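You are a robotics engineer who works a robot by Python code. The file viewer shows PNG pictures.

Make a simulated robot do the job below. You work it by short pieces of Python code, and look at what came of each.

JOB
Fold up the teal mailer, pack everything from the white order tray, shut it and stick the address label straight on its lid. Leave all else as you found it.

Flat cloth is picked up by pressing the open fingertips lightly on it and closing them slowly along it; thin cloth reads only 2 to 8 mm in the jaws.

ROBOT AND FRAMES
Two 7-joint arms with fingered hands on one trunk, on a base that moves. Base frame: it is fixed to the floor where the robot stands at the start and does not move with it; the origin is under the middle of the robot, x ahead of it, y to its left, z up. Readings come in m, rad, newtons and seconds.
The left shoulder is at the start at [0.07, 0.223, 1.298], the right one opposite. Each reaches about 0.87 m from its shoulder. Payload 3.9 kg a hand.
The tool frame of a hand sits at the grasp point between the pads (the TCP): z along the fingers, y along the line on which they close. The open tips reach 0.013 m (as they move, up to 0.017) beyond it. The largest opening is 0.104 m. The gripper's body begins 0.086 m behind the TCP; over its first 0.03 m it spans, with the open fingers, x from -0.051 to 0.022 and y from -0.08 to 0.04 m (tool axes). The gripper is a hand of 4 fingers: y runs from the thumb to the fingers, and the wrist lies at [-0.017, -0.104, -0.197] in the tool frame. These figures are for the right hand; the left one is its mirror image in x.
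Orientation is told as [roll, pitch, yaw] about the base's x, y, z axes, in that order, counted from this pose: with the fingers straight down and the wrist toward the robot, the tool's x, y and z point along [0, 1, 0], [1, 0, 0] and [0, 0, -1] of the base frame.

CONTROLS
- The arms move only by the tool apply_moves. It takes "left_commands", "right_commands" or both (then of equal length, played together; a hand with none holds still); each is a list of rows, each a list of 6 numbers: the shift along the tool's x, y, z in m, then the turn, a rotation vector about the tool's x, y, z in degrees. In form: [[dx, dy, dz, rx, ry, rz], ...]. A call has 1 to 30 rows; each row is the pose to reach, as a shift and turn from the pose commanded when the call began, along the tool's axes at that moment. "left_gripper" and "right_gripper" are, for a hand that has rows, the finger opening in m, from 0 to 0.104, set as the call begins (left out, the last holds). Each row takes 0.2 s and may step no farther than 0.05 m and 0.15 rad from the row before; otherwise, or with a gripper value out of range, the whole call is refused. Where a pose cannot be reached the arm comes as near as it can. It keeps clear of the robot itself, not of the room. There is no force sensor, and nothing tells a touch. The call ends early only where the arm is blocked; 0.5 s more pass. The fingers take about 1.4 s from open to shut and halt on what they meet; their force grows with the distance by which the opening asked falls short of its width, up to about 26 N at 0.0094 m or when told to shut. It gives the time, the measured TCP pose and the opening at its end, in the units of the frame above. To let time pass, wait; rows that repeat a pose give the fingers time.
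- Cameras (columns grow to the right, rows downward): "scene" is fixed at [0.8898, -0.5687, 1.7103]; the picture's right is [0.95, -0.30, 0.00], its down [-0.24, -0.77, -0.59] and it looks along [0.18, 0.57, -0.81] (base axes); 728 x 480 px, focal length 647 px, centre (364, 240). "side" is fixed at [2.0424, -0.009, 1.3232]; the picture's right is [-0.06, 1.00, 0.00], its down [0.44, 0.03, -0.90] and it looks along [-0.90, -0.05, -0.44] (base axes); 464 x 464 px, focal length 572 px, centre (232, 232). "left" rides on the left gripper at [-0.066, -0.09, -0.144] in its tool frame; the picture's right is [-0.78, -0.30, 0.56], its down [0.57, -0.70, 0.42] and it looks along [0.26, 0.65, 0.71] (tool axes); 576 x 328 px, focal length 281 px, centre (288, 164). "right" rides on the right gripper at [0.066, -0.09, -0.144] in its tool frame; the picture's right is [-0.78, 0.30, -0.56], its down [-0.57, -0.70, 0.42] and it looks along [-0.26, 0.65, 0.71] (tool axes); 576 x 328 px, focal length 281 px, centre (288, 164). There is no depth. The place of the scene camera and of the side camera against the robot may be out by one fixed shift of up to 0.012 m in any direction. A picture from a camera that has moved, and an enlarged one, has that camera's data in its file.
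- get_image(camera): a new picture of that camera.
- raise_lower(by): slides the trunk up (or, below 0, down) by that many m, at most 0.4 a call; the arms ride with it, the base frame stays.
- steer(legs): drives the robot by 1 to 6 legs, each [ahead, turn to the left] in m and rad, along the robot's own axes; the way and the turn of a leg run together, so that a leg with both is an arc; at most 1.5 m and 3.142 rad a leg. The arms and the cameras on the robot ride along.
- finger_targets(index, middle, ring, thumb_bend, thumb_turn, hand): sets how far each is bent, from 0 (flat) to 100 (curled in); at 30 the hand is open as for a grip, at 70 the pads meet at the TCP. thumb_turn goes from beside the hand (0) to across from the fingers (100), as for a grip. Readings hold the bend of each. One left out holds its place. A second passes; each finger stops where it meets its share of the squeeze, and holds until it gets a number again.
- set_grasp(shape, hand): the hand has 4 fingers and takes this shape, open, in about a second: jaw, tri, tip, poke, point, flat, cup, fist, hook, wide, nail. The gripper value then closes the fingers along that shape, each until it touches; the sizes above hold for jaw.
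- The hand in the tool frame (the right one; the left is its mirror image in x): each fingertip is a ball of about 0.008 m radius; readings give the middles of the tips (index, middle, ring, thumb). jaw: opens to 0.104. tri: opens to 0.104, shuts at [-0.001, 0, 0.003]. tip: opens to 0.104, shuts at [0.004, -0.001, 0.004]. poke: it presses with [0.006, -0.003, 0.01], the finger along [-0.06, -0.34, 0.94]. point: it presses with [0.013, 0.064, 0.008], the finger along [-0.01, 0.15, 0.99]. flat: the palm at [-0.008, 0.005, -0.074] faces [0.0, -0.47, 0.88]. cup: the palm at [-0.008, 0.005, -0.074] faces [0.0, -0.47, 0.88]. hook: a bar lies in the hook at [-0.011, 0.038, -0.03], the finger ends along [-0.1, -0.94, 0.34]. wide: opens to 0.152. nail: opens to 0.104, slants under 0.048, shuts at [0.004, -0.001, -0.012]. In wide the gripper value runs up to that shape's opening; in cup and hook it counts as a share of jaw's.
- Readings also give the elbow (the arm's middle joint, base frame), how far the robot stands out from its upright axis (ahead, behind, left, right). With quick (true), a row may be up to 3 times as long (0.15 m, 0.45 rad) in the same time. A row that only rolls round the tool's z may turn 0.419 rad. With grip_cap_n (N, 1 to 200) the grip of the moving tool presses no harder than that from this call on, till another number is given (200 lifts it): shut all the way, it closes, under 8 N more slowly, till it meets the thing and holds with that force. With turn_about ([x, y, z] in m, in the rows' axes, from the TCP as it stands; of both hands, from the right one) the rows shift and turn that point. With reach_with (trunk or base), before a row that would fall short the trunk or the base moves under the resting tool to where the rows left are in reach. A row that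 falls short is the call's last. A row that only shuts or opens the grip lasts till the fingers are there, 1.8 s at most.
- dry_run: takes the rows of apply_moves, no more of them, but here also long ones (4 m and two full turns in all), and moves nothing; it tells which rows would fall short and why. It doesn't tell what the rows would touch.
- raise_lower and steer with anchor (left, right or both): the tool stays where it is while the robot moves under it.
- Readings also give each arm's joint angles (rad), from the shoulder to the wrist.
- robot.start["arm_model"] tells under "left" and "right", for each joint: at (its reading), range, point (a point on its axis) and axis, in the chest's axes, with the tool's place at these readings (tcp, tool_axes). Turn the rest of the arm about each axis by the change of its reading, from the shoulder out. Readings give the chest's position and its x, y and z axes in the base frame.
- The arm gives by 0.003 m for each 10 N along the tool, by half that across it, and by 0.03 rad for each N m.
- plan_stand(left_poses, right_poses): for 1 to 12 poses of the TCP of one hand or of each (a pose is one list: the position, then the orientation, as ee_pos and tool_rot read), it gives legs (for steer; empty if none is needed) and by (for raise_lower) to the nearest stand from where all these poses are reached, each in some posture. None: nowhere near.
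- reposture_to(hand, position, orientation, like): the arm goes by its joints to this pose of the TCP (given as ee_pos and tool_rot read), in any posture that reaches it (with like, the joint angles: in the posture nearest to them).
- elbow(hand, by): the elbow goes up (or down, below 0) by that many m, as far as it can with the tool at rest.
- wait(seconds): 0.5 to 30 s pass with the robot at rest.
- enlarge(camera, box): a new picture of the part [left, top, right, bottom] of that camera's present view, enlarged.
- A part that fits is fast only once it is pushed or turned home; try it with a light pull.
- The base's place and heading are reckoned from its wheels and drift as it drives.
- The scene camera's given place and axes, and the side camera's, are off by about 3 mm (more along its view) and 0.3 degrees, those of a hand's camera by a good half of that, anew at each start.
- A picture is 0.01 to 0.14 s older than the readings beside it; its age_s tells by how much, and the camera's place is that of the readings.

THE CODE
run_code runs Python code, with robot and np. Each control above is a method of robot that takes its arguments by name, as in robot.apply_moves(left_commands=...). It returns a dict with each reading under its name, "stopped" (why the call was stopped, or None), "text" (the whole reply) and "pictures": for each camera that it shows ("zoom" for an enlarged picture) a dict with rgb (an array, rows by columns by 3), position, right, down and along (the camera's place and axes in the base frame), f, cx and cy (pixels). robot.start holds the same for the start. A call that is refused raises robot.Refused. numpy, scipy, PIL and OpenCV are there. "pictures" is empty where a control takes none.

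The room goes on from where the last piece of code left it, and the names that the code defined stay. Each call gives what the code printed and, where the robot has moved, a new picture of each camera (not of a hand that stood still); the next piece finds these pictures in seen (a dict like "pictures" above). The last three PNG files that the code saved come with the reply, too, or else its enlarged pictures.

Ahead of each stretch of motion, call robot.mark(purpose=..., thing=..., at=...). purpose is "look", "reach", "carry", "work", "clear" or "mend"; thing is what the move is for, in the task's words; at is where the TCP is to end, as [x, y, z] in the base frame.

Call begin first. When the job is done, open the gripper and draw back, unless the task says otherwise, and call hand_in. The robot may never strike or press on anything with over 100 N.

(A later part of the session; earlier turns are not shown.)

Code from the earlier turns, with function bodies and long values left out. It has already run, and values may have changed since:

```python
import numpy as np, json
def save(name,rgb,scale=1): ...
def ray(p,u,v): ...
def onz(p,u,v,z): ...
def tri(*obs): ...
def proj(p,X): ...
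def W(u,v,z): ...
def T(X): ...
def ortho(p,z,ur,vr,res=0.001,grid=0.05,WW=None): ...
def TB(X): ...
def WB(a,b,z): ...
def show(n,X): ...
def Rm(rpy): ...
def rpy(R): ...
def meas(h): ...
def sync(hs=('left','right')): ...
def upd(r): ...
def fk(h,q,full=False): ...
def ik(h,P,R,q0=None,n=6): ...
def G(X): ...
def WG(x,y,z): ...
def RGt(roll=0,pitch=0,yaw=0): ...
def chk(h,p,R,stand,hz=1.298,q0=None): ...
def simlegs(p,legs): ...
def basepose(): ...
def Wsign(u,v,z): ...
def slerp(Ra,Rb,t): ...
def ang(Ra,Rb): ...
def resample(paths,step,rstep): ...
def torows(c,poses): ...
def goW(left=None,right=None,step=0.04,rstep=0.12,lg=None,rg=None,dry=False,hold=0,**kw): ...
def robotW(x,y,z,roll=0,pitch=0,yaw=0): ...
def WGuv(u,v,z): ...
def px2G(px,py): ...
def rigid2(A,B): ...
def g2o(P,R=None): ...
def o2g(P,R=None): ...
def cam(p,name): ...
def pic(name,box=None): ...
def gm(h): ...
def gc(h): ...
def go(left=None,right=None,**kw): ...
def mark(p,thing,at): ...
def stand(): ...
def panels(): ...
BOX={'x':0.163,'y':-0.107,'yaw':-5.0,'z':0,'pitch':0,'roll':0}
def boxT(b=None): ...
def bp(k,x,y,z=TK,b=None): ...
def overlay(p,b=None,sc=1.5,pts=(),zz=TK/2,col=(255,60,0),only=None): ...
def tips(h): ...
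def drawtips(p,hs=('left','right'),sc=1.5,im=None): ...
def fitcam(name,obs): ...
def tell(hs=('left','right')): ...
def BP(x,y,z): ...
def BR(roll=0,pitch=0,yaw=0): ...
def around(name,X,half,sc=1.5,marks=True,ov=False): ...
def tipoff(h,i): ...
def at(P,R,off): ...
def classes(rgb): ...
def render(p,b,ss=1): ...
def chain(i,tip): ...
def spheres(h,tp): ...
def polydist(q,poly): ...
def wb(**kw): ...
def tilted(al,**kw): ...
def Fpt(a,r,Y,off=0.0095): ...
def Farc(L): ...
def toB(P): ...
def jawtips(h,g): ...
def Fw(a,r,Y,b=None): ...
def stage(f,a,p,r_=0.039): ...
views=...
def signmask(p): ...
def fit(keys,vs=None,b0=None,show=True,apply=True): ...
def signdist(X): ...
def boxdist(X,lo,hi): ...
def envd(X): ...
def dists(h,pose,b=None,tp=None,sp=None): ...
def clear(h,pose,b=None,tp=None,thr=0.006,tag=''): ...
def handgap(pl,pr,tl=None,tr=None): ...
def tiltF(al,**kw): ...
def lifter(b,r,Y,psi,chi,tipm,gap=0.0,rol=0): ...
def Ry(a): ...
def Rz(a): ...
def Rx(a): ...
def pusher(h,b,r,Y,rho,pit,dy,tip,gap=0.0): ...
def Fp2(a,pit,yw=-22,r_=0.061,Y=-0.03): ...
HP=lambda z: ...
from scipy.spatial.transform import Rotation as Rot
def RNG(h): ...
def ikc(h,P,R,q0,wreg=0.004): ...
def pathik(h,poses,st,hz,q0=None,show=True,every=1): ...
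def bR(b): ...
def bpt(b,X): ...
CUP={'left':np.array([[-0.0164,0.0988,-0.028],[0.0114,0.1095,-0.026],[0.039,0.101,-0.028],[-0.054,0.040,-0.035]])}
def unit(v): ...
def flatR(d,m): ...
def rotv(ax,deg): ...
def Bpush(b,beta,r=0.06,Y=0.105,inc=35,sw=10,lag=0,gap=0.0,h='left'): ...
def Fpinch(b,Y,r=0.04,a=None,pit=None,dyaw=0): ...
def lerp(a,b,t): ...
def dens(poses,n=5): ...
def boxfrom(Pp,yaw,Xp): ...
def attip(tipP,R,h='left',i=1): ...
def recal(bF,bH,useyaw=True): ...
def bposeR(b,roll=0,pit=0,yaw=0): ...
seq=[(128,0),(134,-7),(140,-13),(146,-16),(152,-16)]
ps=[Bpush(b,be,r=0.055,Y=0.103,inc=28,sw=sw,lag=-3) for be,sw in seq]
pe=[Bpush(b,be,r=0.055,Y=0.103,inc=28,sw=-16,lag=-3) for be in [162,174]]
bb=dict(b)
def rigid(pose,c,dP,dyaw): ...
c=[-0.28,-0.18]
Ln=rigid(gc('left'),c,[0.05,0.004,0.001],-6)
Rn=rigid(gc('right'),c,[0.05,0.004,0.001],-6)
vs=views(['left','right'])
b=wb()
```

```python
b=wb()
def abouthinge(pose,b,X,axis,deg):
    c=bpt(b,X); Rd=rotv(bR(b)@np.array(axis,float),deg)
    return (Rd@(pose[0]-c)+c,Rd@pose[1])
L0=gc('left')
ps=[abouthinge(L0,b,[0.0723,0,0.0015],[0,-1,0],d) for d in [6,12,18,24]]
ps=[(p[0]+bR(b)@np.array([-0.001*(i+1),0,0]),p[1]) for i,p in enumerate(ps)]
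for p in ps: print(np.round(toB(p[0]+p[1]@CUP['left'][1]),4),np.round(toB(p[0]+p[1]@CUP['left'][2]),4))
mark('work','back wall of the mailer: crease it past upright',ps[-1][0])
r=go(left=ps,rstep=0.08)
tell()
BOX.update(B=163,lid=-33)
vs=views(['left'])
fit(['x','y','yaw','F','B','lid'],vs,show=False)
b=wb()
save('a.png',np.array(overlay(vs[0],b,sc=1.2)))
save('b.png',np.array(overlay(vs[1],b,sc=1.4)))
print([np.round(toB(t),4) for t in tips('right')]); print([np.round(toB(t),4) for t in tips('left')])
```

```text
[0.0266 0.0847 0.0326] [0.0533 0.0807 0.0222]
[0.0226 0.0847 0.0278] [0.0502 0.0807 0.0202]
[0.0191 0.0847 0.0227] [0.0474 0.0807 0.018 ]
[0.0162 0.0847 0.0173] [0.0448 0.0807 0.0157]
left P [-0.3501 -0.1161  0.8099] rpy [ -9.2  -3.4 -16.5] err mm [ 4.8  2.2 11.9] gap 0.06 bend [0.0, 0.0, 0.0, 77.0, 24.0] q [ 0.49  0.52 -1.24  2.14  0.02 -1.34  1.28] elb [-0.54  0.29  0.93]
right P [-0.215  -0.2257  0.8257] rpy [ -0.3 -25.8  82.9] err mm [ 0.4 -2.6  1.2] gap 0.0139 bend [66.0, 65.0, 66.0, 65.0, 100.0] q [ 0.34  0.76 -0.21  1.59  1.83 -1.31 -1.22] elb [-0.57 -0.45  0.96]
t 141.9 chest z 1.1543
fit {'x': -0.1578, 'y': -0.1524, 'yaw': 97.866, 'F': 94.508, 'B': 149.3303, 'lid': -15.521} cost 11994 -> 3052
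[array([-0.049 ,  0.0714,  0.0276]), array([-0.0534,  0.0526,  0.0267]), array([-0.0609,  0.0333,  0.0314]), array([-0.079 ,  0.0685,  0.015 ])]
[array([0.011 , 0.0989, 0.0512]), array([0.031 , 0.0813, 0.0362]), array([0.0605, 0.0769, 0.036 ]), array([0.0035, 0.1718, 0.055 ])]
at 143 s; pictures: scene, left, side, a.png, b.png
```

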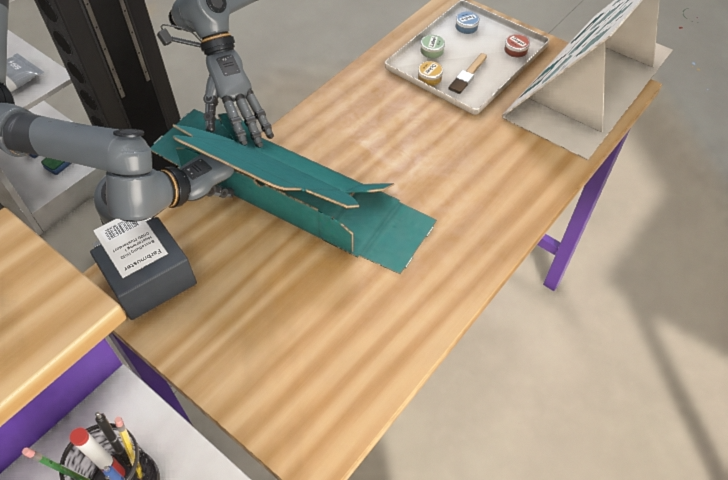

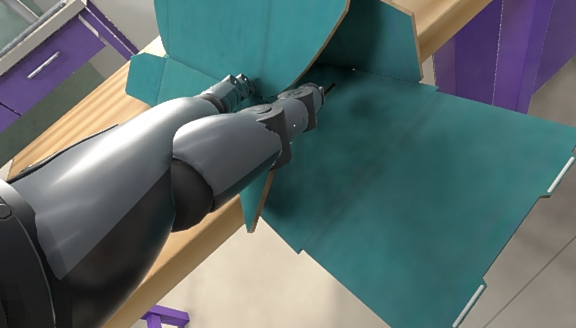

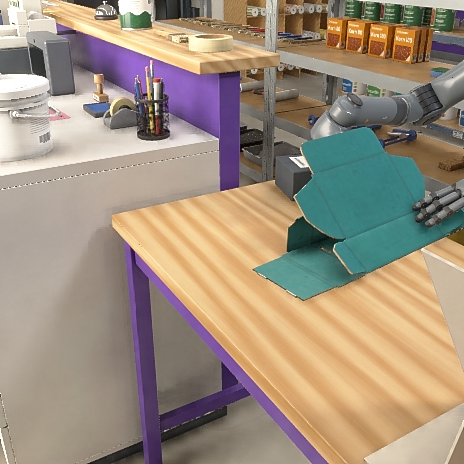

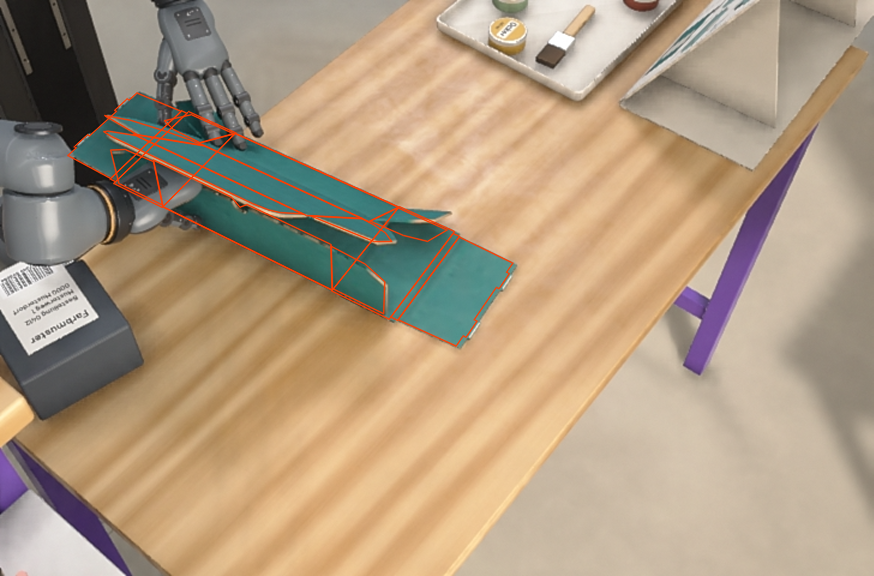

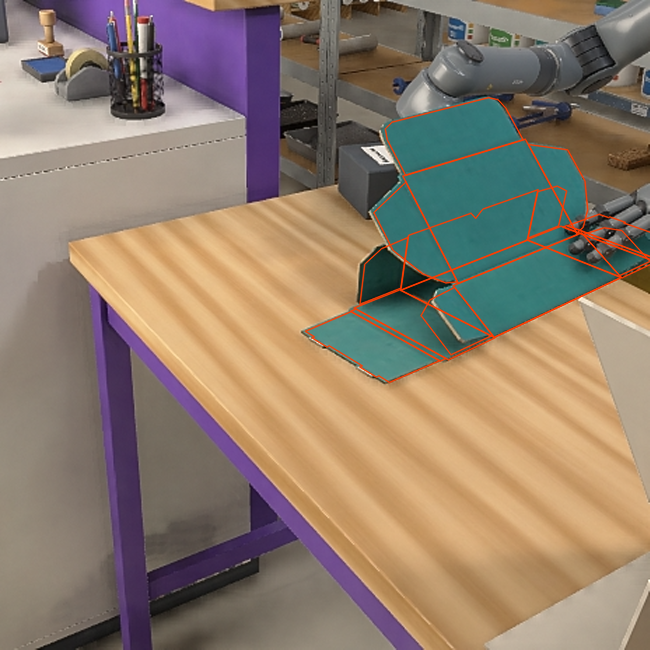

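```python
BOX.update(x=-0.159,y=-0.149,yaw=97.2,F=84,lid=-5)
b=wb()
seq=[(140,-20,0.053),(130,-15,0.053),(120,-10,0.052),(110,-5,0.052),(100,0,0.051),(90,4,0.050),(80,8,0.050),(70,10,0.050),(62,12,0.052)]
ps=[Bpush(b,be,r=rr,Y=0.083,inc=31,sw=sw,lag=-4) for be,sw,rr in seq]
for p,(be,_,_) in zip(ps,seq):
    bb=dict(b); bb['B']=be; clear('left',p,bb,tp=CUP['left'],thr=0.005,tag='B%d'%be)
mark('clear','back wall of the mailer: let it spring up',ps[-1][0])
r=go(left=ps,rstep=0.11)
tell()
BOX.update(B=76,lid=-3)
vs=views(['left','right'])
fit(['x','y','yaw','F','B','lid','eBR','eBL'],vs,show=False)
b=wb()
save('a.png',np.array(overlay(vs[0],b,sc=1.2)))
save('b.png',np.array(overlay(vs[1],b,sc=1.4)))
save('c.png',np.vstack([np.array(overlay(vs[2],b,sc=1.2)),np.array(overlay(vs[3],b,sc=1.2))]))
print([np.round(toB(t),4) for t in tips('right')]); print([np.round(toB(t),4) for t in tips('left')])
```

```text
B140 left B/idxT:5 B/midT:0 B/ringT:1 lid/idxT:5
B130 left B/idxT:5 B/midT:0 B/ringT:1 lid/idxT:5
B120 left B/idxT:5 B/midT:0 B/ringT:1 lid/idxT:5
B110 left B/midT:0 B/ringT:1 lid/idxT:5
B100 left B/midT:1 B/ringT:1 lid/idxT:5
B90 left B/midT:0 B/ringT:1 lid/idxT:5
B80 left B/midT:1 B/ringT:1 lid/idxT:5
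B70 left B/midT:1 B/ringT:1 lid/idxT:5
B62 left B/midT:0 B/ringT:1 lid/idxT:5
left P [-0.3593 -0.0676  0.8841] rpy [-123.     8.7   -1.7] err mm [ 0.5 -0.6  0.7] gap 0.0585 bend [0.0, 0.0, 0.0, 77.0, 24.0] q [-0.2   0.48 -0.88  1.84  0.22  0.58  1.99] elb [-0.73  0.3   0.89]
right P [-0.2147 -0.2226  0.8252] rpy [  0.1 -25.9  82.8] err mm [0.7 0.5 0.7] gap 0.0133 bend [66.0, 65.0, 66.0, 65.0, 100.0] q [ 0.33  0.76 -0.21  1.6   1.83 -1.31 -1.21] elb [-0.57 -0.45  0.96]
t 148.7 chest z 1.1546
fit {'x': -0.1619, 'y': -0.1393, 'yaw': 97.8229, 'F': 75.8134, 'B': 85.2021, 'lid': -4.0163, 'eBR': -11.1447, 'eBL': -11.9088} cost 18062 -> 2883
[array([-0.0595,  0.0685,  0.0271]), array([-0.0638,  0.0497,  0.0261]), array([-0.0713,  0.0303,  0.0307]), array([-0.0874,  0.0669,  0.0149])]
[array([0.1128, 0.0872, 0.0692]), array([0.0924, 0.0817, 0.0465]), array([0.0854, 0.0955, 0.0202]), array([0.1495, 0.1337, 0.103 ])]
at 149 s; pictures: scene, left, side, a.png, b.png, c.png
```

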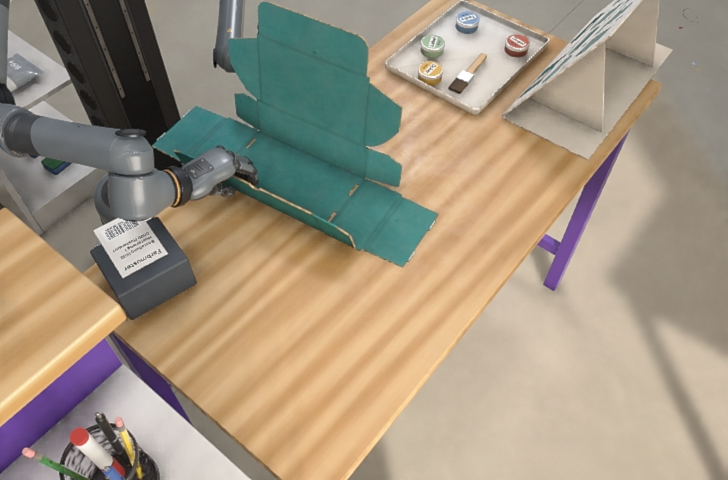

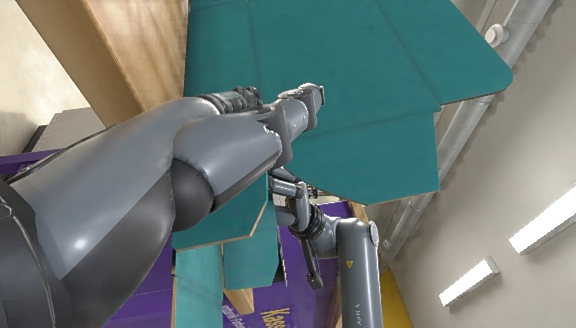

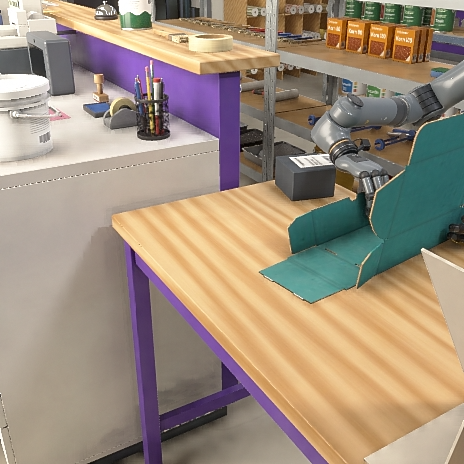

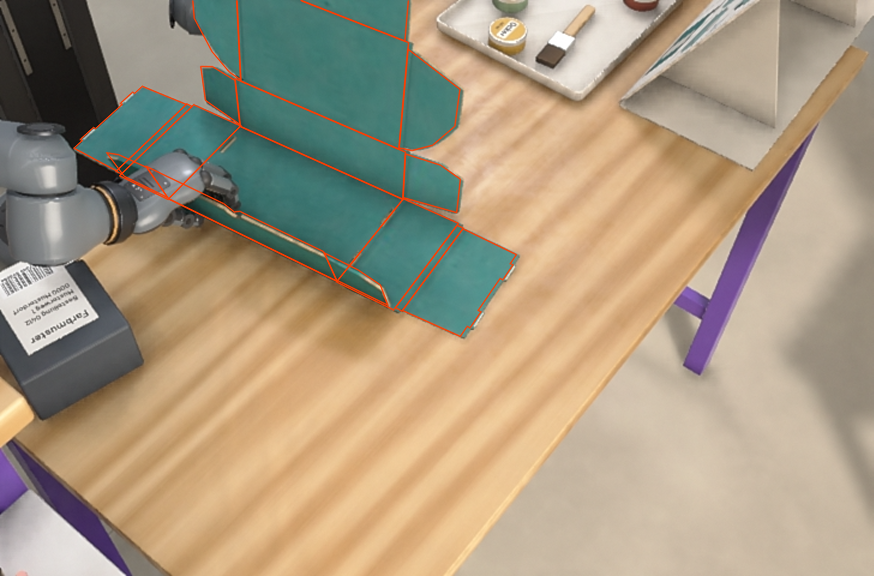

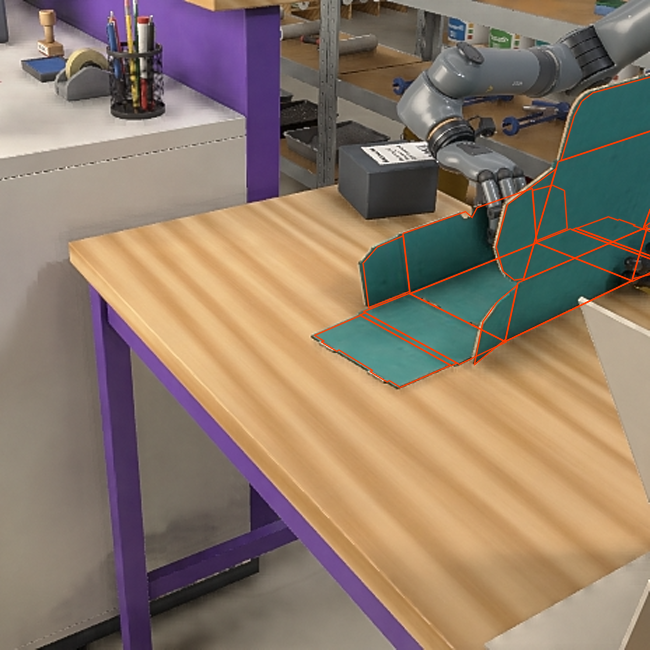

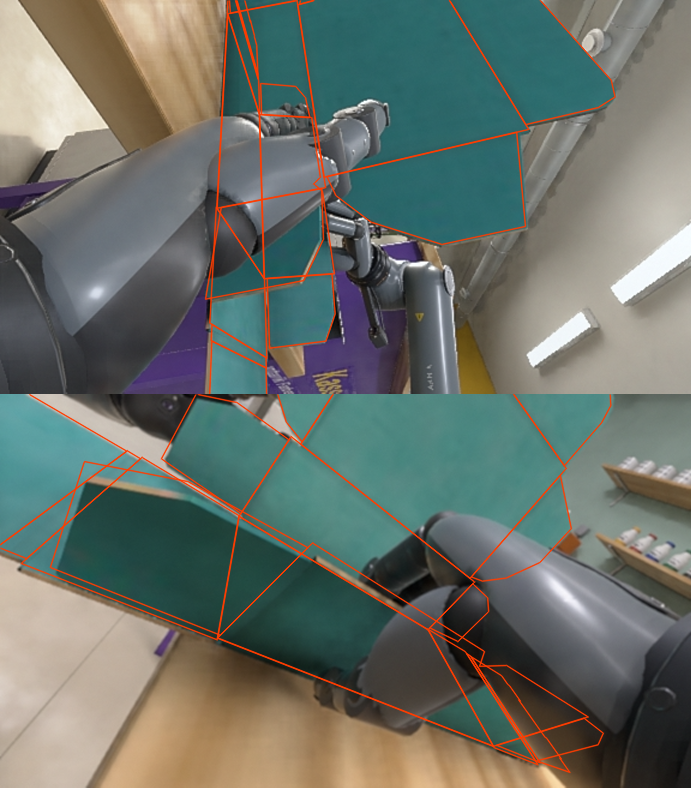

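```python
b=wb()
def Hold(b,h,Y,X=-0.02,z=0.006,g=0.066,pit=2.5,yaw=0):
    tp=jawtips(h,g); R=bposeR(b,0,pit,yaw)
    return (bpt(b,[X,Y,z])-R@tp[1],R)
def earpt(b,k,e,r,s,off=0.0105):
    # ball centre on the outer face of ear k ('eBL',...) folded by e
    sg=1 if k[2]=='L' else -1; w=k[1]; a=np.radians(b[w]); xs=1 if w=='B' else -1
    u=np.array([xs*np.cos(a),0,np.sin(a)]); n=np.array([-xs*np.sin(a),0,np.cos(a)]); ey=np.array([0,sg,0.]); E=np.radians(e)
    sd=np.cos(E)*ey+np.sin(E)*n; m=-np.sin(E)*ey+np.cos(E)*n
    return np.array([xs*0.0723,sg*0.1205,0.0015])+r*u+s*sd-off*m
def shake(b,tipB,yaw,down=20,roll=0,h='left',sg=1):
    # flat hand pointing inboard; yaw>0 turns the fingers to the palm side
    pal=np.array([-1.0,0,0]) if (h=='left')==(sg==1) else np.array([1.0,0,0])
    inb=np.array([0,-sg,0.]); y_=np.radians(yaw); d_=np.radians(down)
    dh=np.cos(y_)*inb+np.sin(y_)*pal; m=-np.sin(y_)*inb+np.cos(y_)*pal
    d=np.cos(d_)*dh+np.array([0,0,-np.sin(d_)])
    up=np.cross(d,m); up=up*np.sign(up[2])
    m=np.cos(np.radians(roll))*m-np.sin(np.radians(roll))*up
    R=bR(b)@flatR(d,m)
    return (bpt(b,tipB)-R@CUP[h][1],R)
bb=dict(b); bb['B']=80
E0=shake(bb,earpt(bb,'eBL',-11,0.045,0.052,0.018),38,down=20,roll=-8)
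mid=lerp(gc('left'),E0,0.4); mid=(mid[0]+bR(b)@np.array([0.012,0,0.004]),mid[1])
for l in dens([gc('left'),mid,E0],3): clear('left',l,bb,tp=CUP['left'],thr=0.008,tag='L')
Hh=Hold(b,'right',-0.016,z=0.02); Hd=Hold(b,'right',-0.016,z=0.005)
R0=gc('right'); m1=lerp(R0,Hh,0.3); m1=(m1[0]+[0,-0.002,0.008],m1[1])
m2=lerp(R0,Hh,0.7); m2=(m2[0]+[0,-0.002,0.008],m2[1])
for p,g in zip([m1,m2,Hh,Hd],[0.04,0.06,0.066,0.066]): clear('right',p,b,tp=jawtips('right',g),thr=0.008,tag='R')
o=pathik('right',[R0,m1,Hd],stand(),1.154)
o=pathik('left',[gc('left'),mid,E0],stand(),1.154)
```

```text
L left B/midT:7 B/ring3:5 B/ringT:0
L left B/ringT:7
L left 
L left 
L left 
L left 
L left eBL/idxT:6 eBL/midT:8
R right 
R right 
R right F/th1:7
R right base/idx3:2 base/idxT:-5 base/mid2:5 base/mid3:-0 base/midT:-6 base/ring3:4 base/ringT:-2 F/th1:2 table/idx3:5 table/idxT:-2 table/mid3:3 table/midT:-3 table/ring3:7 table/ringT:1 table/thT:3
r 0 [-0.215 -0.223  0.825] e 0.0000 q [ 0.33  0.76 -0.21  1.6   1.84 -1.31 -1.21] mg 0.70(6) elb [-0.57 -0.45  0.97] wr [-0.22 -0.4   0.96]
r 1 [-0.195 -0.218  0.833] e 0.0000 q [ 0.48  0.78 -0.32  1.55  1.75 -1.36 -1.17] mg 0.64(6) elb [-0.54 -0.44  0.98] wr [-0.19 -0.38  0.99]
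r 2 [-0.149 -0.199  0.812] e 0.0000 q [ 0.81  0.65 -0.6   1.28  1.51 -1.48 -1.2 ] mg 0.53(6) elb [-0.46 -0.39  1.02] wr [-0.12 -0.29  1.01]
l 0 [-0.36  -0.067  0.883] e 0.0000 q [-0.19  0.49 -0.89  1.85  0.26  0.57  1.95] mg 0.66(4) elb [-0.73  0.3   0.89] wr [-0.48  0.09  0.78]
l 1 [-0.394 -0.061  0.891] e 0.0000 q [-0.31  0.66 -0.86  2.13  0.18  0.26  1.95] mg 0.39(4) elb [-0.77  0.34  0.92] wr [-0.51  0.12  0.84]
l 2 [-0.441 -0.082  0.891] e 0.0000 q [-0.36  0.77 -0.91  2.42  0.01 -0.26  1.98] mg 0.10(4) elb [-0.78  0.37  0.94] wr [-0.54  0.12  0.92]
at 149 s; pictures: none, as the robot has not moved
```

```python
def earB(b,k='eBL',h='left',sg=1,emax=150):
    seq=[(-11,32,0.018),(0,30,0.0105),(15,24,0.0105),(30,20,0.0105),(50,16,0.0105),(70,12,0.0105),(90,8,0.0105),(110,5,0.0105),(130,3,0.0105),(emax,0,0.0105)]
    return [(e,shake(b,earpt(b,k,e,0.046,0.050,off),yw,down=20,roll=-8,h=h,sg=sg)) for e,yw,off in seq]
def earF(b,k='eFL',h='left',sg=1,emax=150):
    seq=[(0,-14,0.018),(15,-10,0.0105),(30,-6,0.0105),(50,-2,0.0105),(70,0,0.0105),(90,0,0.0105),(110,0,0.0105),(130,2,0.0105),(emax,4,0.0105)]
    return [(e,shake(b,earpt(b,k,e,0.046,0.050,off),yw,down=22,roll=8,h=h,sg=sg)) for e,yw,off in seq]
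bb=dict(b); bb['B']=80; bb['F']=77
EB=earB(bb); EF=earF(bb)
for e,p in EB:
    b3=dict(bb); b3['eBL']=e; clear('left',p,b3,tp=CUP['left'],thr=0.006,tag='eB%d'%e)
for e,p in EF:
    b3=dict(bb); b3['eBL']=75; b3['eFL']=e; clear('left',p,b3,tp=CUP['left'],thr=0.006,tag='eF%d'%e); print('   ',handgap(p,Hd,CUP['left'],jawtips('right',0.066)))
o=pathik('left',[gc('left')]+[p for e,p in EB]+[p for e,p in EF],stand(),1.154,every=2)
```

```text
eB-11 left 
eB0 left eBL/idxT:1 eBL/midT:1
eB15 left eBL/idxT:1 eBL/midT:1
eB30 left eBL/idxT:2 eBL/midT:0
eB50 left eBL/idxT:3 eBL/midT:0
eB70 left eBL/idxT:4 eBL/midT:-0
eB90 left eBL/idxT:5 eBL/mid3:6 eBL/midT:-0
eB110 left eBL/idxT:6 eBL/mid3:4 eBL/midT:-0
eB130 left eBL/mid2:4 eBL/mid3:2 eBL/midT:0
eB150 left eBL/mid2:0 eBL/mid3:0 eBL/midT:0
eF0 left eFL/mid2:0 eFL/mid3:1
    (0.117, 'thT', 'cam')
eF15 left eFL/idxT:3 eFL/mid2:-4 eFL/mid3:-4 eFL/midT:1
    (0.122, 'thT', 'cam')
eF30 left eFL/idxT:3 eFL/mid2:-1 eFL/mid3:-1 eFL/midT:0
    (0.125, 'thT', 'cam')
eF50 left eFL/idxT:3 eFL/mid2:3 eFL/mid3:2 eFL/midT:0
    (0.126, 'thT', 'cam')
eF70 left eFL/idxT:3 eFL/mid3:4 eFL/midT:-0
    (0.121, 'thT', 'cam')
eF90 left eFL/idxT:3 eFL/mid3:6 eFL/midT:-0
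    (0.104, 'idxT', 'palm')
eF110 left eFL/idxT:3 eFL/midT:-0
    (0.087, 'idxT', 'idx1')
eF130 left eFL/idxT:4 eFL/midT:0
    (0.071, 'idxT', 'palm')
eF150 left eFL/idxT:4 eFL/midT:0
    (0.06, 'idxT', 'palm')
l 0 [-0.36  -0.067  0.883] e 0.0000 q [-0.19  0.49 -0.89  1.85  0.26  0.57  1.95] mg 0.66(4) elb [-0.73  0.3   0.89] wr [-0.48  0.09  0.78]
l 2 [-0.437 -0.112  0.895] e 0.0000 q [-0.51  0.49 -0.96  2.36 -0.22 -0.36  1.95] mg 0.15(4) elb [-0.83  0.29  0.92] wr [-0.56  0.07  0.93]
l 4 [-0.424 -0.154  0.9  ] e 0.0000 q [-0.69  0.14 -1.03  2.21 -0.54 -0.35  1.94] mg 0.30(4) elb [-0.87  0.18  0.92] wr [-0.58  0.    0.93]
l 6 [-0.39  -0.189  0.905] e 0.0000 q [-0.81 -0.16 -1.05  2.01 -0.83 -0.28  2.02] mg 0.24(2) elb [-0.88  0.09  0.94] wr [-0.57 -0.05  0.94]
l 8 [-0.347 -0.2    0.906] e 0.0000 q [-0.85 -0.37 -0.99  1.84 -1.2  -0.21  2.3 ] mg 0.03(2) elb [-0.85  0.04  0.96] wr [-0.54 -0.09  0.94]
l 10 [-0.311 -0.185  0.903] e 0.0000 q [-0.6  -0.31 -0.9   1.78 -1.35 -0.35  2.64] mg 0.09(2) elb [-0.81  0.07  0.92] wr [-0.51 -0.09  0.93]
l 12 [-0.372 -0.337  0.88 ] e 0.0000 q [ 0.12 -0.36 -1.35  1.28 -1.09 -1.3   2.97] mg 0.03(7) elb [-0.66  0.06  0.9 ] wr [-0.57 -0.27  0.95]
l 14 [-0.378 -0.3    0.887] e 0.0000 q [ 0.07 -0.16 -1.34  1.58 -1.02 -1.19  2.8 ] mg 0.20(7) elb [-0.67  0.11  0.87] wr [-0.57 -0.21  0.96]
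l 16 [-0.354 -0.276  0.891] e 0.0000 q [ 0.06 -0.09 -1.26  1.67 -0.96 -1.11  2.71] mg 0.29(7) elb [-0.67  0.13  0.87] wr [-0.54 -0.17  0.96]
l 18 [-0.322 -0.274  0.89 ] e 0.0000 q [ 0.11 -0.09 -1.19  1.65 -0.88 -1.04  2.65] mg 0.31(2) elb [-0.65  0.13  0.87] wr [-0.5  -0.17  0.96]
l 19 [-0.31  -0.28   0.888] e 0.0000 q [ 0.14 -0.1  -1.16  1.62 -0.83 -0.99  2.63] mg 0.30(2) elb [-0.64  0.13  0.87] wr [-0.49 -0.17  0.96]
at 149 s; pictures: none, as the robot has not moved
```

```python
bn=wb(x=-0.158,y=-0.04,yaw=88,B=80,F=77)
EB=earB(bn); EF=earF(bn)
o=pathik('left',[gc('left')]+[p for e,p in EB]+[p for e,p in EF],stand(),1.154,every=3)
R0=gc('right'); Xp=toB(R0[0]); print(Xp)
Rn=(bpt(bn,Xp),RGt(0,-22,96))
E0=shake(bn,earpt(bn,'eBL',-11,0.046,0.052,0.035),32,down=20,roll=-8)
L0=gc('left')
l1=(L0[0]+np.array([-0.012,0.022,0.004]),lerp(L0,E0,0.12)[1])
o=pathik('left',[L0,l1,E0],stand(),1.154)
mark('carry','mailer blank, to the middle between my hands',Rn[0])
r=go(left=[l1,E0],right=[(R0[0],lerp(R0,Rn,0.1)[1]),Rn],rg=0.0,step=0.02)
tell()
BOX.update(bn)
vs=views(['left','right'])
fit(['x','y','yaw','F','B','lid','eBR','eBL'],vs,show=False)
b=wb()
save('a.png',np.array(overlay(vs[0],b,sc=1.2)))
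save('c.png',np.vstack([np.array(overlay(vs[2],b,sc=1.2)),np.array(overlay(vs[3],b,sc=1.2))]))
print([np.round(toB(t),4) for t in tips('right')]); print([np.round(toB(t),4) for t in tips('left')])
```

```text
l 0 [-0.36  -0.067  0.883] e 0.0000 q [-0.19  0.49 -0.89  1.85  0.26  0.57  1.95] mg 0.66(4) elb [-0.73  0.3   0.89] wr [-0.48  0.09  0.78]
l 3 [-0.423  0.01   0.898] e 0.0000 q [-0.51  1.03 -0.65  2.45  0.04 -0.05  2.16] mg 0.06(4) elb [-0.79  0.42  1.01] wr [-0.54  0.2   0.93]
l 6 [-0.391 -0.05   0.905] e 0.0000 q [-0.51  0.55 -0.8   2.39 -0.28 -0.34  2.14] mg 0.12(4) elb [-0.82  0.31  0.92] wr [-0.54  0.11  0.94]
l 9 [-0.331 -0.066  0.905] e 0.0000 q [-0.44  0.26 -0.79  2.24 -0.4  -0.45  2.14] mg 0.27(4) elb [-0.8   0.24  0.89] wr [-0.5   0.07  0.94]
l 12 [-0.399 -0.199  0.88 ] e 0.0000 q [-0.39  0.04 -1.19  1.93 -1.18 -0.86  2.56] mg 0.44(2) elb [-0.79  0.17  0.88] wr [-0.59 -0.1   0.95]
l 15 [-0.387 -0.148  0.89 ] e 0.0000 q [-0.32  0.26 -1.1   2.17 -0.79 -0.77  2.3 ] mg 0.34(4) elb [-0.78  0.23  0.88] wr [-0.55 -0.02  0.96]
l 18 [-0.339 -0.145  0.89 ] e 0.0000 q [-0.19  0.23 -1.    2.13 -0.57 -0.78  2.19] mg 0.38(4) elb [-0.73  0.23  0.87] wr [-0.5  -0.01  0.96]
l 19 [-0.328 -0.153  0.888] e 0.0000 q [-0.14  0.22 -0.98  2.1  -0.5  -0.77  2.16] mg 0.42(4) elb [-0.72  0.23  0.87] wr [-0.48 -0.01  0.96]
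[-0.0757  0.0644  0.0235]
l 0 [-0.36  -0.067  0.883] e 0.0000 q [-0.19  0.49 -0.89  1.85  0.26  0.57  1.95] mg 0.66(4) elb [-0.73  0.3   0.89] wr [-0.48  0.09  0.78]
l 1 [-0.372 -0.045  0.887] e 0.0000 q [-0.23  0.61 -0.87  1.96  0.26  0.51  1.97] mg 0.55(4) elb [-0.74  0.33  0.91] wr [-0.49  0.12  0.8 ]
l 2 [-0.418  0.07   0.889] e 0.0000 q [-0.43  1.38 -0.6   2.36  0.24  0.28  2.21] mg 0.16(4) elb [-0.74  0.47  1.09] wr [-0.5   0.27  0.92]
left P [-0.4173  0.072   0.8904] rpy [-87.3  21.6  -3.7] err mm [1.1 1.9 1.1] gap 0.0585 bend [0.0, 0.0, 0.0, 77.0, 24.0] q [-0.44  1.38 -0.59  2.34  0.21  0.29  2.24] elb [-0.74  0.46  1.09]
right P [-0.2242 -0.1126  0.824 ] rpy [ -0.1 -22.   96.2] err mm [ 0.8  0.8 -0.5] gap 0.0014 bend [71.0, 71.0, 71.0, 69.0, 100.0] q [ 0.51  0.62 -0.42  1.59  1.72 -1.35 -1.16] elb [-0.52 -0.4   0.96]
t 150.8 chest z 1.1546
fit {'x': -0.1658, 'y': -0.028, 'yaw': 93.7986, 'F': 69.1182, 'B': 83.1965, 'lid': -6.7846, 'eBR': -9.9811, 'eBL': -11.016} cost 22006 -> 3535
[array([-0.0744,  0.0705,  0.0222]), array([-0.073 ,  0.0528,  0.0225]), array([-0.0741,  0.0339,  0.027 ]), array([-0.0864,  0.0634,  0.019 ])]
[array([0.1285, 0.1461, 0.0713]), array([0.1251, 0.1456, 0.0404]), array([0.1362, 0.1624, 0.0175]), array([0.1417, 0.1833, 0.1269])]
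at 151 s; pictures: scene, right, left, side, a.png, c.png
```

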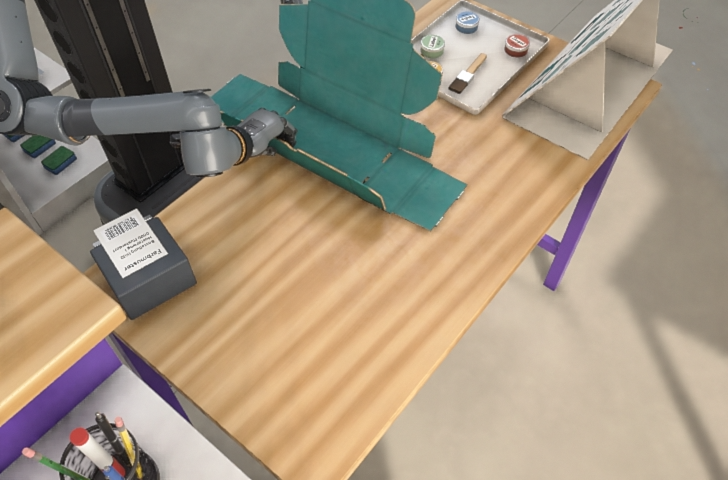

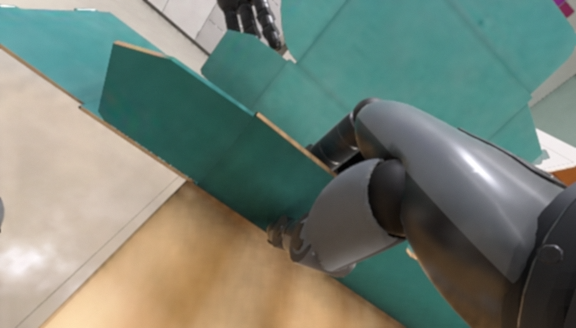

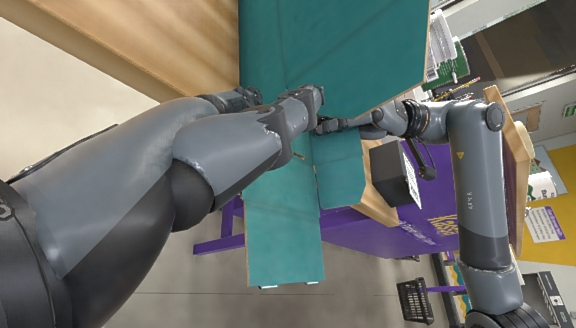

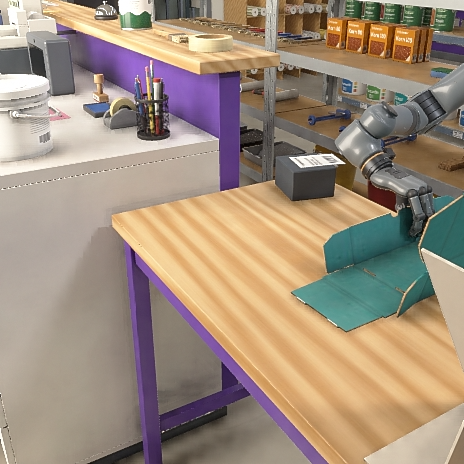

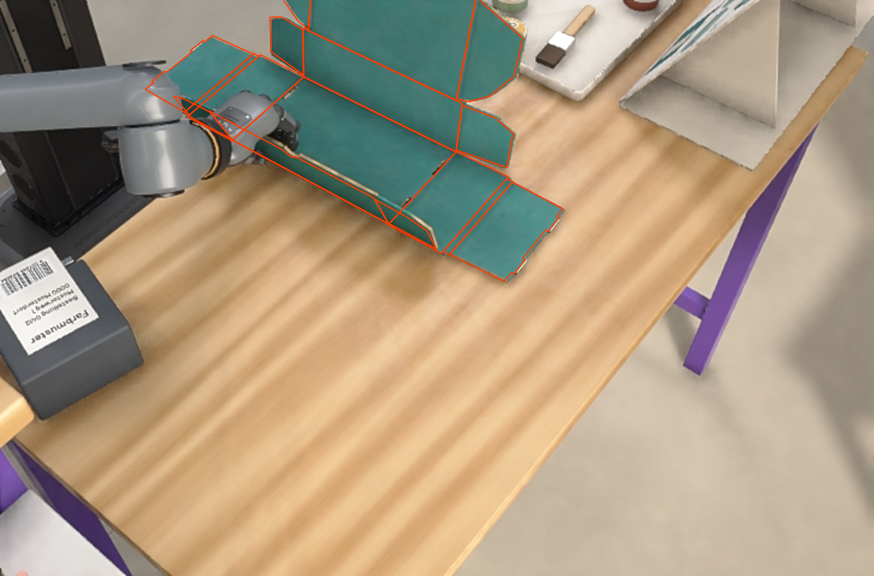

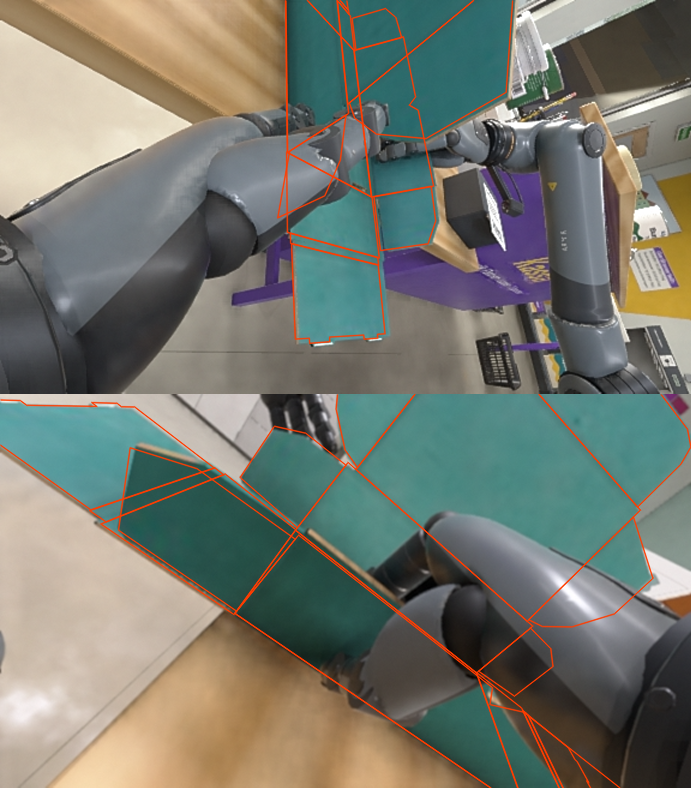

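```python
BOX['F']=76
b=wb()
def earB(b,k='eBL',h='left',sg=1,emax=150):
    seq=[(-11,30,0.018,13),(0,28,0.0105,14),(15,23,0.0105,17),(30,19,0.0105,20),(50,15,0.0105,20),(70,11,0.0105,20),(90,7,0.0105,20),(110,3,0.0105,20),(130,-2,0.0105,20),(emax,-8,0.0105,20)]
    return [(e,shake(b,earpt(b,k,e,0.046,0.050,off),yw,down=dn,roll=-8,h=h,sg=sg)) for e,yw,off,dn in seq]
EB=earB(b)
Hh=Hold(b,'right',-0.016,X=-0.024,z=0.02); Hd=Hold(b,'right',-0.016,X=-0.024,z=0.0045)
R0=gc('right'); m1=lerp(R0,Hh,0.2); m1=(m1[0]+[0,-0.004,0.008],m1[1])
m2=lerp(R0,Hh,0.65); m2=(m2[0]+[0,-0.003,0.008],m2[1])
for p,g in zip([m1,m2,Hh,Hd],[0.03,0.06,0.066,0.066]): clear('right',p,b,tp=jawtips('right',g),thr=0.008,tag='R')
o=pathik('left',[gc('left')]+[p for e,p in EB],stand(),1.154,every=2)
mark('reach','base of the mailer: hold it down',Hd[0])
L0=gc('left')
r=go(left=[lerp(L0,EB[0][1],t) for t in [0.2,0.5,0.8,1]],right=[m1,m2,Hh,Hd],rg=0.066,step=[0.006,0.016,0.016,0.008],rstep=0.1)
tell()
vs=views(['left','right'])
fit(['x','y','yaw','F','B','lid','eBL'],vs,show=False)
b=wb()
save('c.png',np.vstack([np.array(overlay(vs[2],b,sc=1.1)),np.array(overlay(vs[3],b,sc=1.1))]))
print([np.round(toB(t),4) for t in tips('right')]); print([np.round(toB(t),4) for t in tips('left')])
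```

```text
R right 
R right 
R right 
R right base/idx3:1 base/idxT:-6 base/mid2:5 base/mid3:-1 base/midT:-7 base/ring3:4 base/ringT:-3 F/th1:5 table/idx3:4 table/idxT:-3 table/mid2:8 table/mid3:2 table/midT:-4 table/ring3:7 table/ringT:0 table/thT:2
l 0 [-0.418  0.07   0.889] e 0.0000 q [-0.44  1.37 -0.6   2.35  0.19  0.28  2.24] mg 0.17(4) elb [-0.74  0.47  1.09] wr [-0.5   0.27  0.92]
l 2 [-0.441  0.015  0.888] e 0.0000 q [-0.64  0.93 -0.64  2.4  -0.01  0.1   2.03] mg 0.12(4) elb [-0.83  0.4   1.  ] wr [-0.56  0.2   0.9 ]
l 4 [-0.427 -0.028  0.899] e 0.0000 q [-0.67  0.64 -0.76  2.46 -0.23 -0.23  2.05] mg 0.06(4) elb [-0.86  0.33  0.96] wr [-0.57  0.14  0.93]
l 6 [-0.396 -0.066  0.903] e 0.0000 q [-0.67  0.31 -0.85  2.34 -0.45 -0.34  2.05] mg 0.17(4) elb [-0.87  0.24  0.92] wr [-0.56  0.08  0.93]
l 8 [-0.352 -0.081  0.903] e 0.0000 q [-0.66  0.05 -0.86  2.2  -0.62 -0.37  2.08] mg 0.31(4) elb [-0.86  0.16  0.91] wr [-0.54  0.04  0.93]
l 10 [-0.307 -0.075  0.901] e 0.0000 q [-0.72 -0.23 -0.8   2.04 -0.93 -0.31  2.23] mg 0.17(2) elb [-0.85  0.09  0.93] wr [-0.51  0.01  0.93]
left P [-0.4396  0.0367  0.8844] rpy [-90.8  15.    3. ] err mm [ 0.3  1.6 -0.6] gap 0.0585 bend [0.0, 0.0, 0.0, 77.0, 24.0] q [-0.62  1.04 -0.6   2.37  0.1   0.2   2.  ] elb [-0.82  0.42  1.02]
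right P [-0.1549 -0.092   0.816 ] rpy [-0.3  1.9 94. ] err mm [1.6 0.3 4.7] gap 0.0627 bend [46.0, 46.0, 47.0, 46.0, 99.0] q [ 0.86  0.52 -0.7   1.35  1.41 -1.36 -0.96] elb [-0.45 -0.35  1.01]
t 153.2 chest z 1.1529
fit {'x': -0.1585, 'y': -0.0244, 'yaw': 95.7857, 'F': 78.016, 'B': 81.244, 'lid': -7.2542, 'eBL': -17.5858} cost 11536 -> 6137
[array([-0.0288,  0.0114,  0.0097]), array([-0.028 , -0.0095,  0.0103]), array([-0.031 , -0.0308,  0.0135]), array([-0.1074,  0.0041,  0.0134])]
[array([0.1103, 0.1754, 0.075 ]), array([0.1051, 0.1712, 0.0446]), array([0.113 , 0.1863, 0.0193]), array([0.1229, 0.2198, 0.1252])]
at 154 s; pictures: scene, right, left, side, c.png
```

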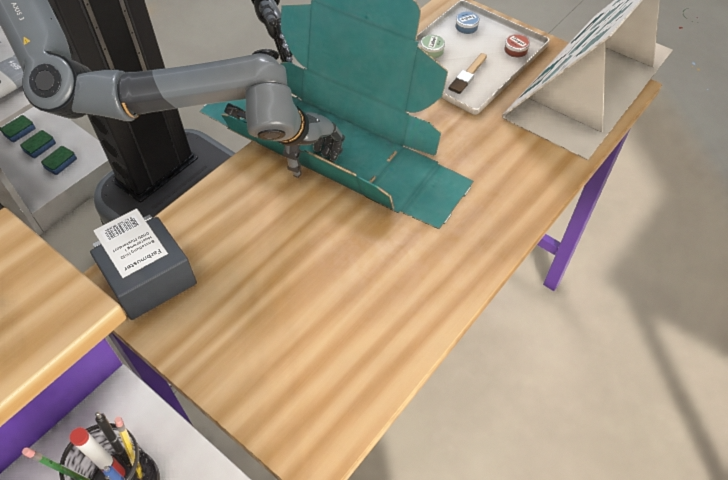

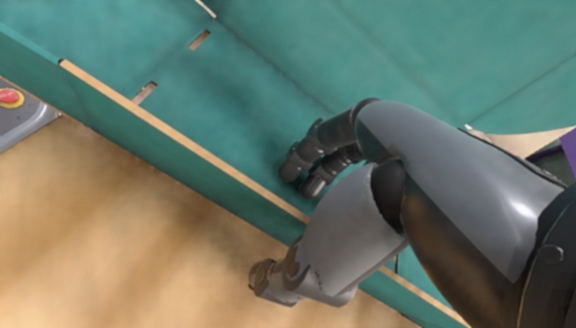

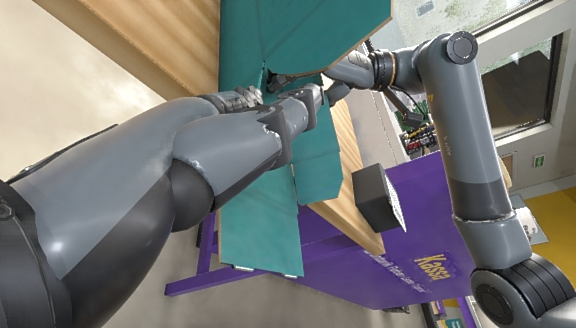

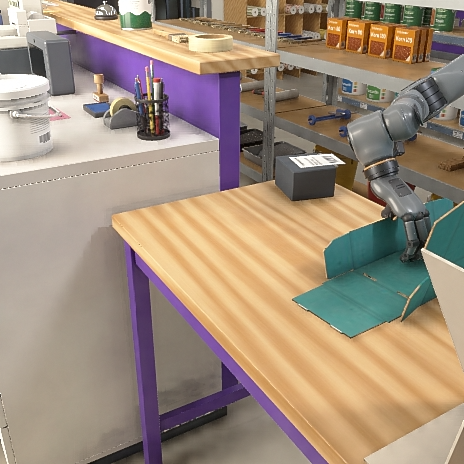

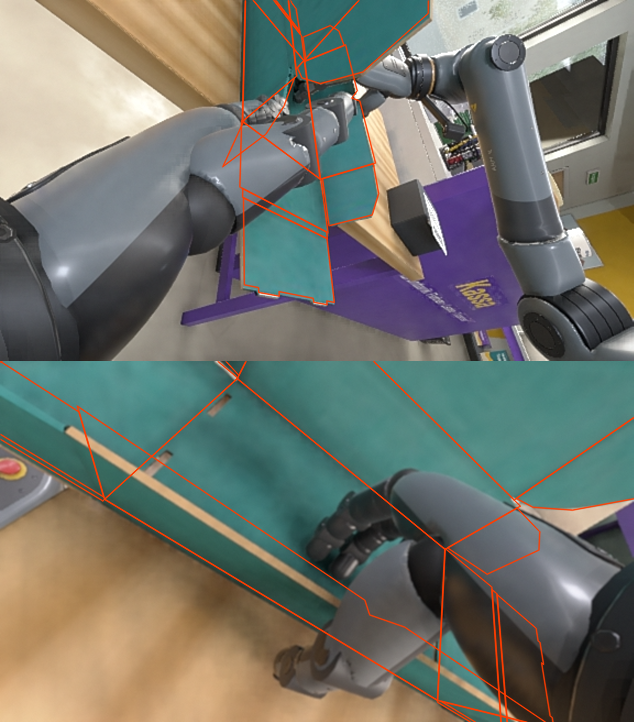

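```python
BOX.update(F=70,eBL=-11)
vs=views(['left','right'])
fit(['x','y','yaw','F','B','lid'],vs[:3],show=False)
fit(['F'],vs[3:],show=False,apply=False)
b=wb()
save('c.png',np.array(overlay(vs[3],b,sc=1.3)))
save('a.png',np.array(overlay(vs[0],b,sc=1.3)))
print([np.round(toB(t),4) for t in tips('right')])
tp=np.array([tipoff('right',i) for i in range(4)])
c=(tips('right')[0]+tips('right')[1])/2
for d in [0,8,14,20,26]:
    p=abouthinge(gm('right'),b,toB(c),[0,1,0],d)
    for Fa in ([70] if d==0 else [86]):
        bb=dict(b); bb['F']=Fa; clear('right',p,bb,tp=tp,thr=0.014,tag='p%d F%d'%(d,Fa))
```

```text
fit {'x': -0.1584, 'y': -0.0228, 'yaw': 95.9421, 'F': 75.2482, 'B': 81.1143, 'lid': -6.6672} cost 2772 -> 2475
fit {'F': 67.4122} cost 4381 -> 4372
[array([-0.0303,  0.0117,  0.0097]), array([-0.0296, -0.0092,  0.0103]), array([-0.0326, -0.0305,  0.0135]), array([-0.1089,  0.0046,  0.0134])]
p0 F70 right base/idx2:13 base/idx3:6 base/idxT:-1 base/mid2:10 base/mid3:5 base/midT:-1 base/ring3:8 base/ringT:2 F/th1:3 F/th2:8 table/idx3:9 table/idxT:2 table/mid2:13 table/mid3:8 table/midT:2 table/ring3:11 table/ringT:5 table/thT:5
p8 F86 right base/idx2:12 base/idx3:5 base/idxT:-1 base/mid2:9 base/mid3:4 base/midT:-1 base/ring2:14 base/ring3:8 base/ringT:3 table/idx3:8 table/idxT:2 table/mid2:12 table/mid3:7 table/midT:2 table/ring3:11 table/ringT:6
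p14 F86 right base/idx2:11 base/idx3:5 base/idxT:-1 base/mid2:7 base/mid3:3 base/midT:-1 base/ring2:12 base/ring3:8 base/ringT:3 F/th1:11 F/th2:13 table/idx2:14 table/idx3:8 table/idxT:2 table/mid2:10 table/mid3:6 table/midT:2 table/ring3:11 table/ringT:6
p20 F86 right base/idx2:10 base/idx3:4 base/idxT:-1 base/mid2:6 base/mid3:2 base/midT:-1 base/ring2:11 base/ring3:7 base/ringT:3 F/th1:8 F/th2:8 table/idx2:13 table/idx3:7 table/idxT:2 table/mid2:9 table/mid3:5 table/midT:2 table/ring3:10 table/ringT:6
p26 F86 right base/idx2:8 base/idx3:4 base/idxT:-1 base/mid2:4 base/mid3:2 base/midT:-1 base/ring2:10 base/ring3:7 base/ringT:3 F/th1:10 F/th2:3 F/th3:8 table/idx2:11 table/idx3:7 table/idxT:2 table/mid2:7 table/mid3:5 table/midT:2 table/ring2:13 table/ring3:10 table/ringT:6
at 154 s; pictures: c.png, a.png
```

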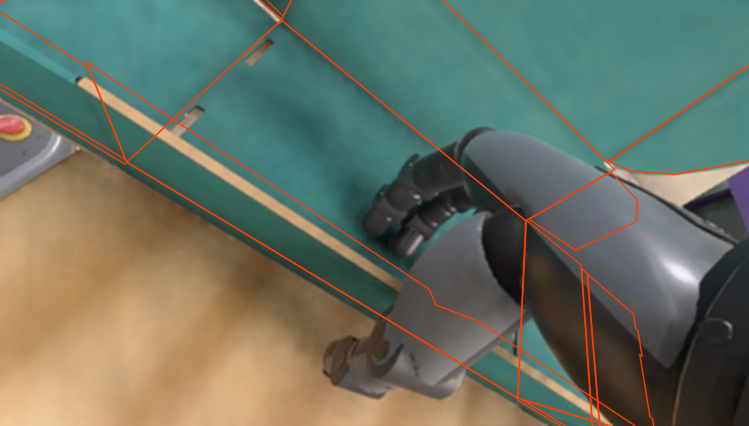

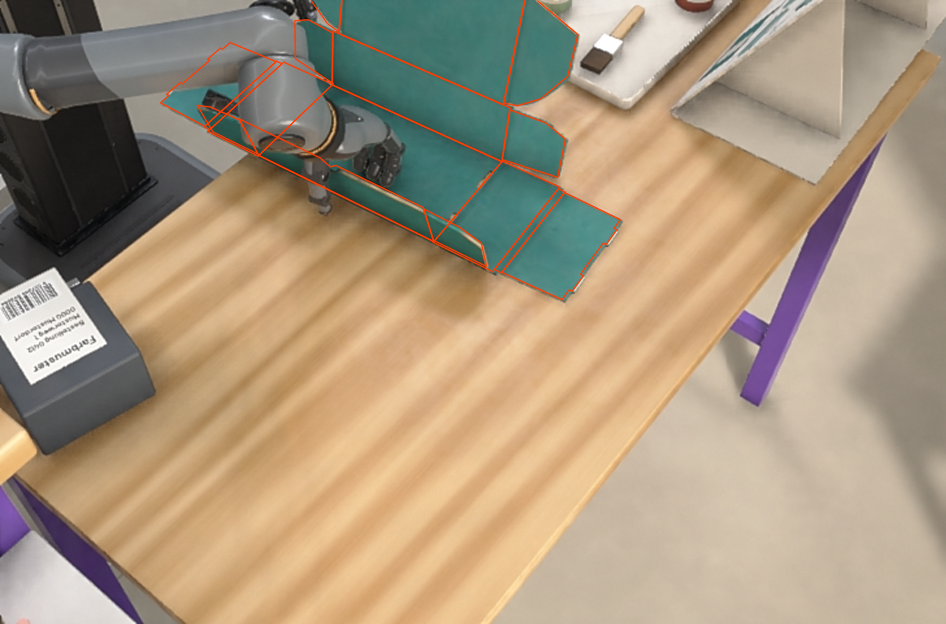

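```python
BOX.update(F=74,B=81.5)
b=wb()
EB=earB(b,emax=148)
o=pathik('left',[gc('left')]+[p for e,p in EB],stand(),1.154,every=10)
go(left=[p for e,p in EB[1:]],dry=True)
mark('work','near back ear of the mailer: fold in',EB[-1][1][0])
r=go(left=[p for e,p in EB[1:]],step=0.016,rstep=0.1,hold=3)
tell()
print([np.round(toB(t),4) for t in tips('left')])
BOX['eBL']=145
vs=views(['left','right'])
fit(['x','y','yaw','B','lid'],vs[:3],show=False)
b=wb()
save('c.png',np.vstack([np.array(overlay(vs[2],b,sc=1.1)),np.array(overlay(vs[3],b,sc=1.1))]))
```

```text
l 0 [-0.44   0.035  0.885] e 0.0000 q [-0.62  1.02 -0.6   2.37  0.05  0.2   2.04] mg 0.15(4) elb [-0.82  0.42  1.02] wr [-0.55  0.23  0.89]
l 10 [-0.299 -0.075  0.902] e 0.0000 q [-0.73 -0.28 -0.79  2.   -1.03 -0.29  2.3 ] mg 0.12(2) elb [-0.84  0.07  0.93] wr [-0.51 -0.    0.93]
DRY 7 every row is in reach
left fingertips at the last pose, as now bent (base frame): [[1.104, 0.394, 0.884], [1.104, 0.393, 0.854], [1.088, 0.402, 0.831], [1.067, 0.409, 0.939]]
left P [-0.2979 -0.0732  0.9028] rpy [-87.4  21.3  43.9] err mm [0.8 1.7 0.3] gap 0.0585 bend [0.0, 0.0, 0.0, 77.0, 24.0] q [-0.5  -0.03 -0.8   2.   -1.12 -0.48  2.67] elb [-0.81  0.15  0.89]
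right P [-0.156  -0.09    0.8167] rpy [-0.3  1.9 93.9] err mm [0.5 2.3 5.4] gap 0.0569 bend [47.0, 49.0, 52.0, 49.0, 100.0] q [ 0.85  0.52 -0.7   1.35  1.41 -1.35 -0.96] elb [-0.45 -0.35  1.01]
t 158.7 chest z 1.153
[array([0.0429, 0.0835, 0.0841]), array([0.0431, 0.0809, 0.0525]), array([0.0368, 0.1002, 0.0302]), array([0.0255, 0.1193, 0.1395])]
fit {'x': -0.1593, 'y': -0.0229, 'yaw': 96.2205, 'B': 76.542, 'lid': -20.4991} cost 5773 -> 3864
at 159 s; pictures: scene, left, side, c.png
```

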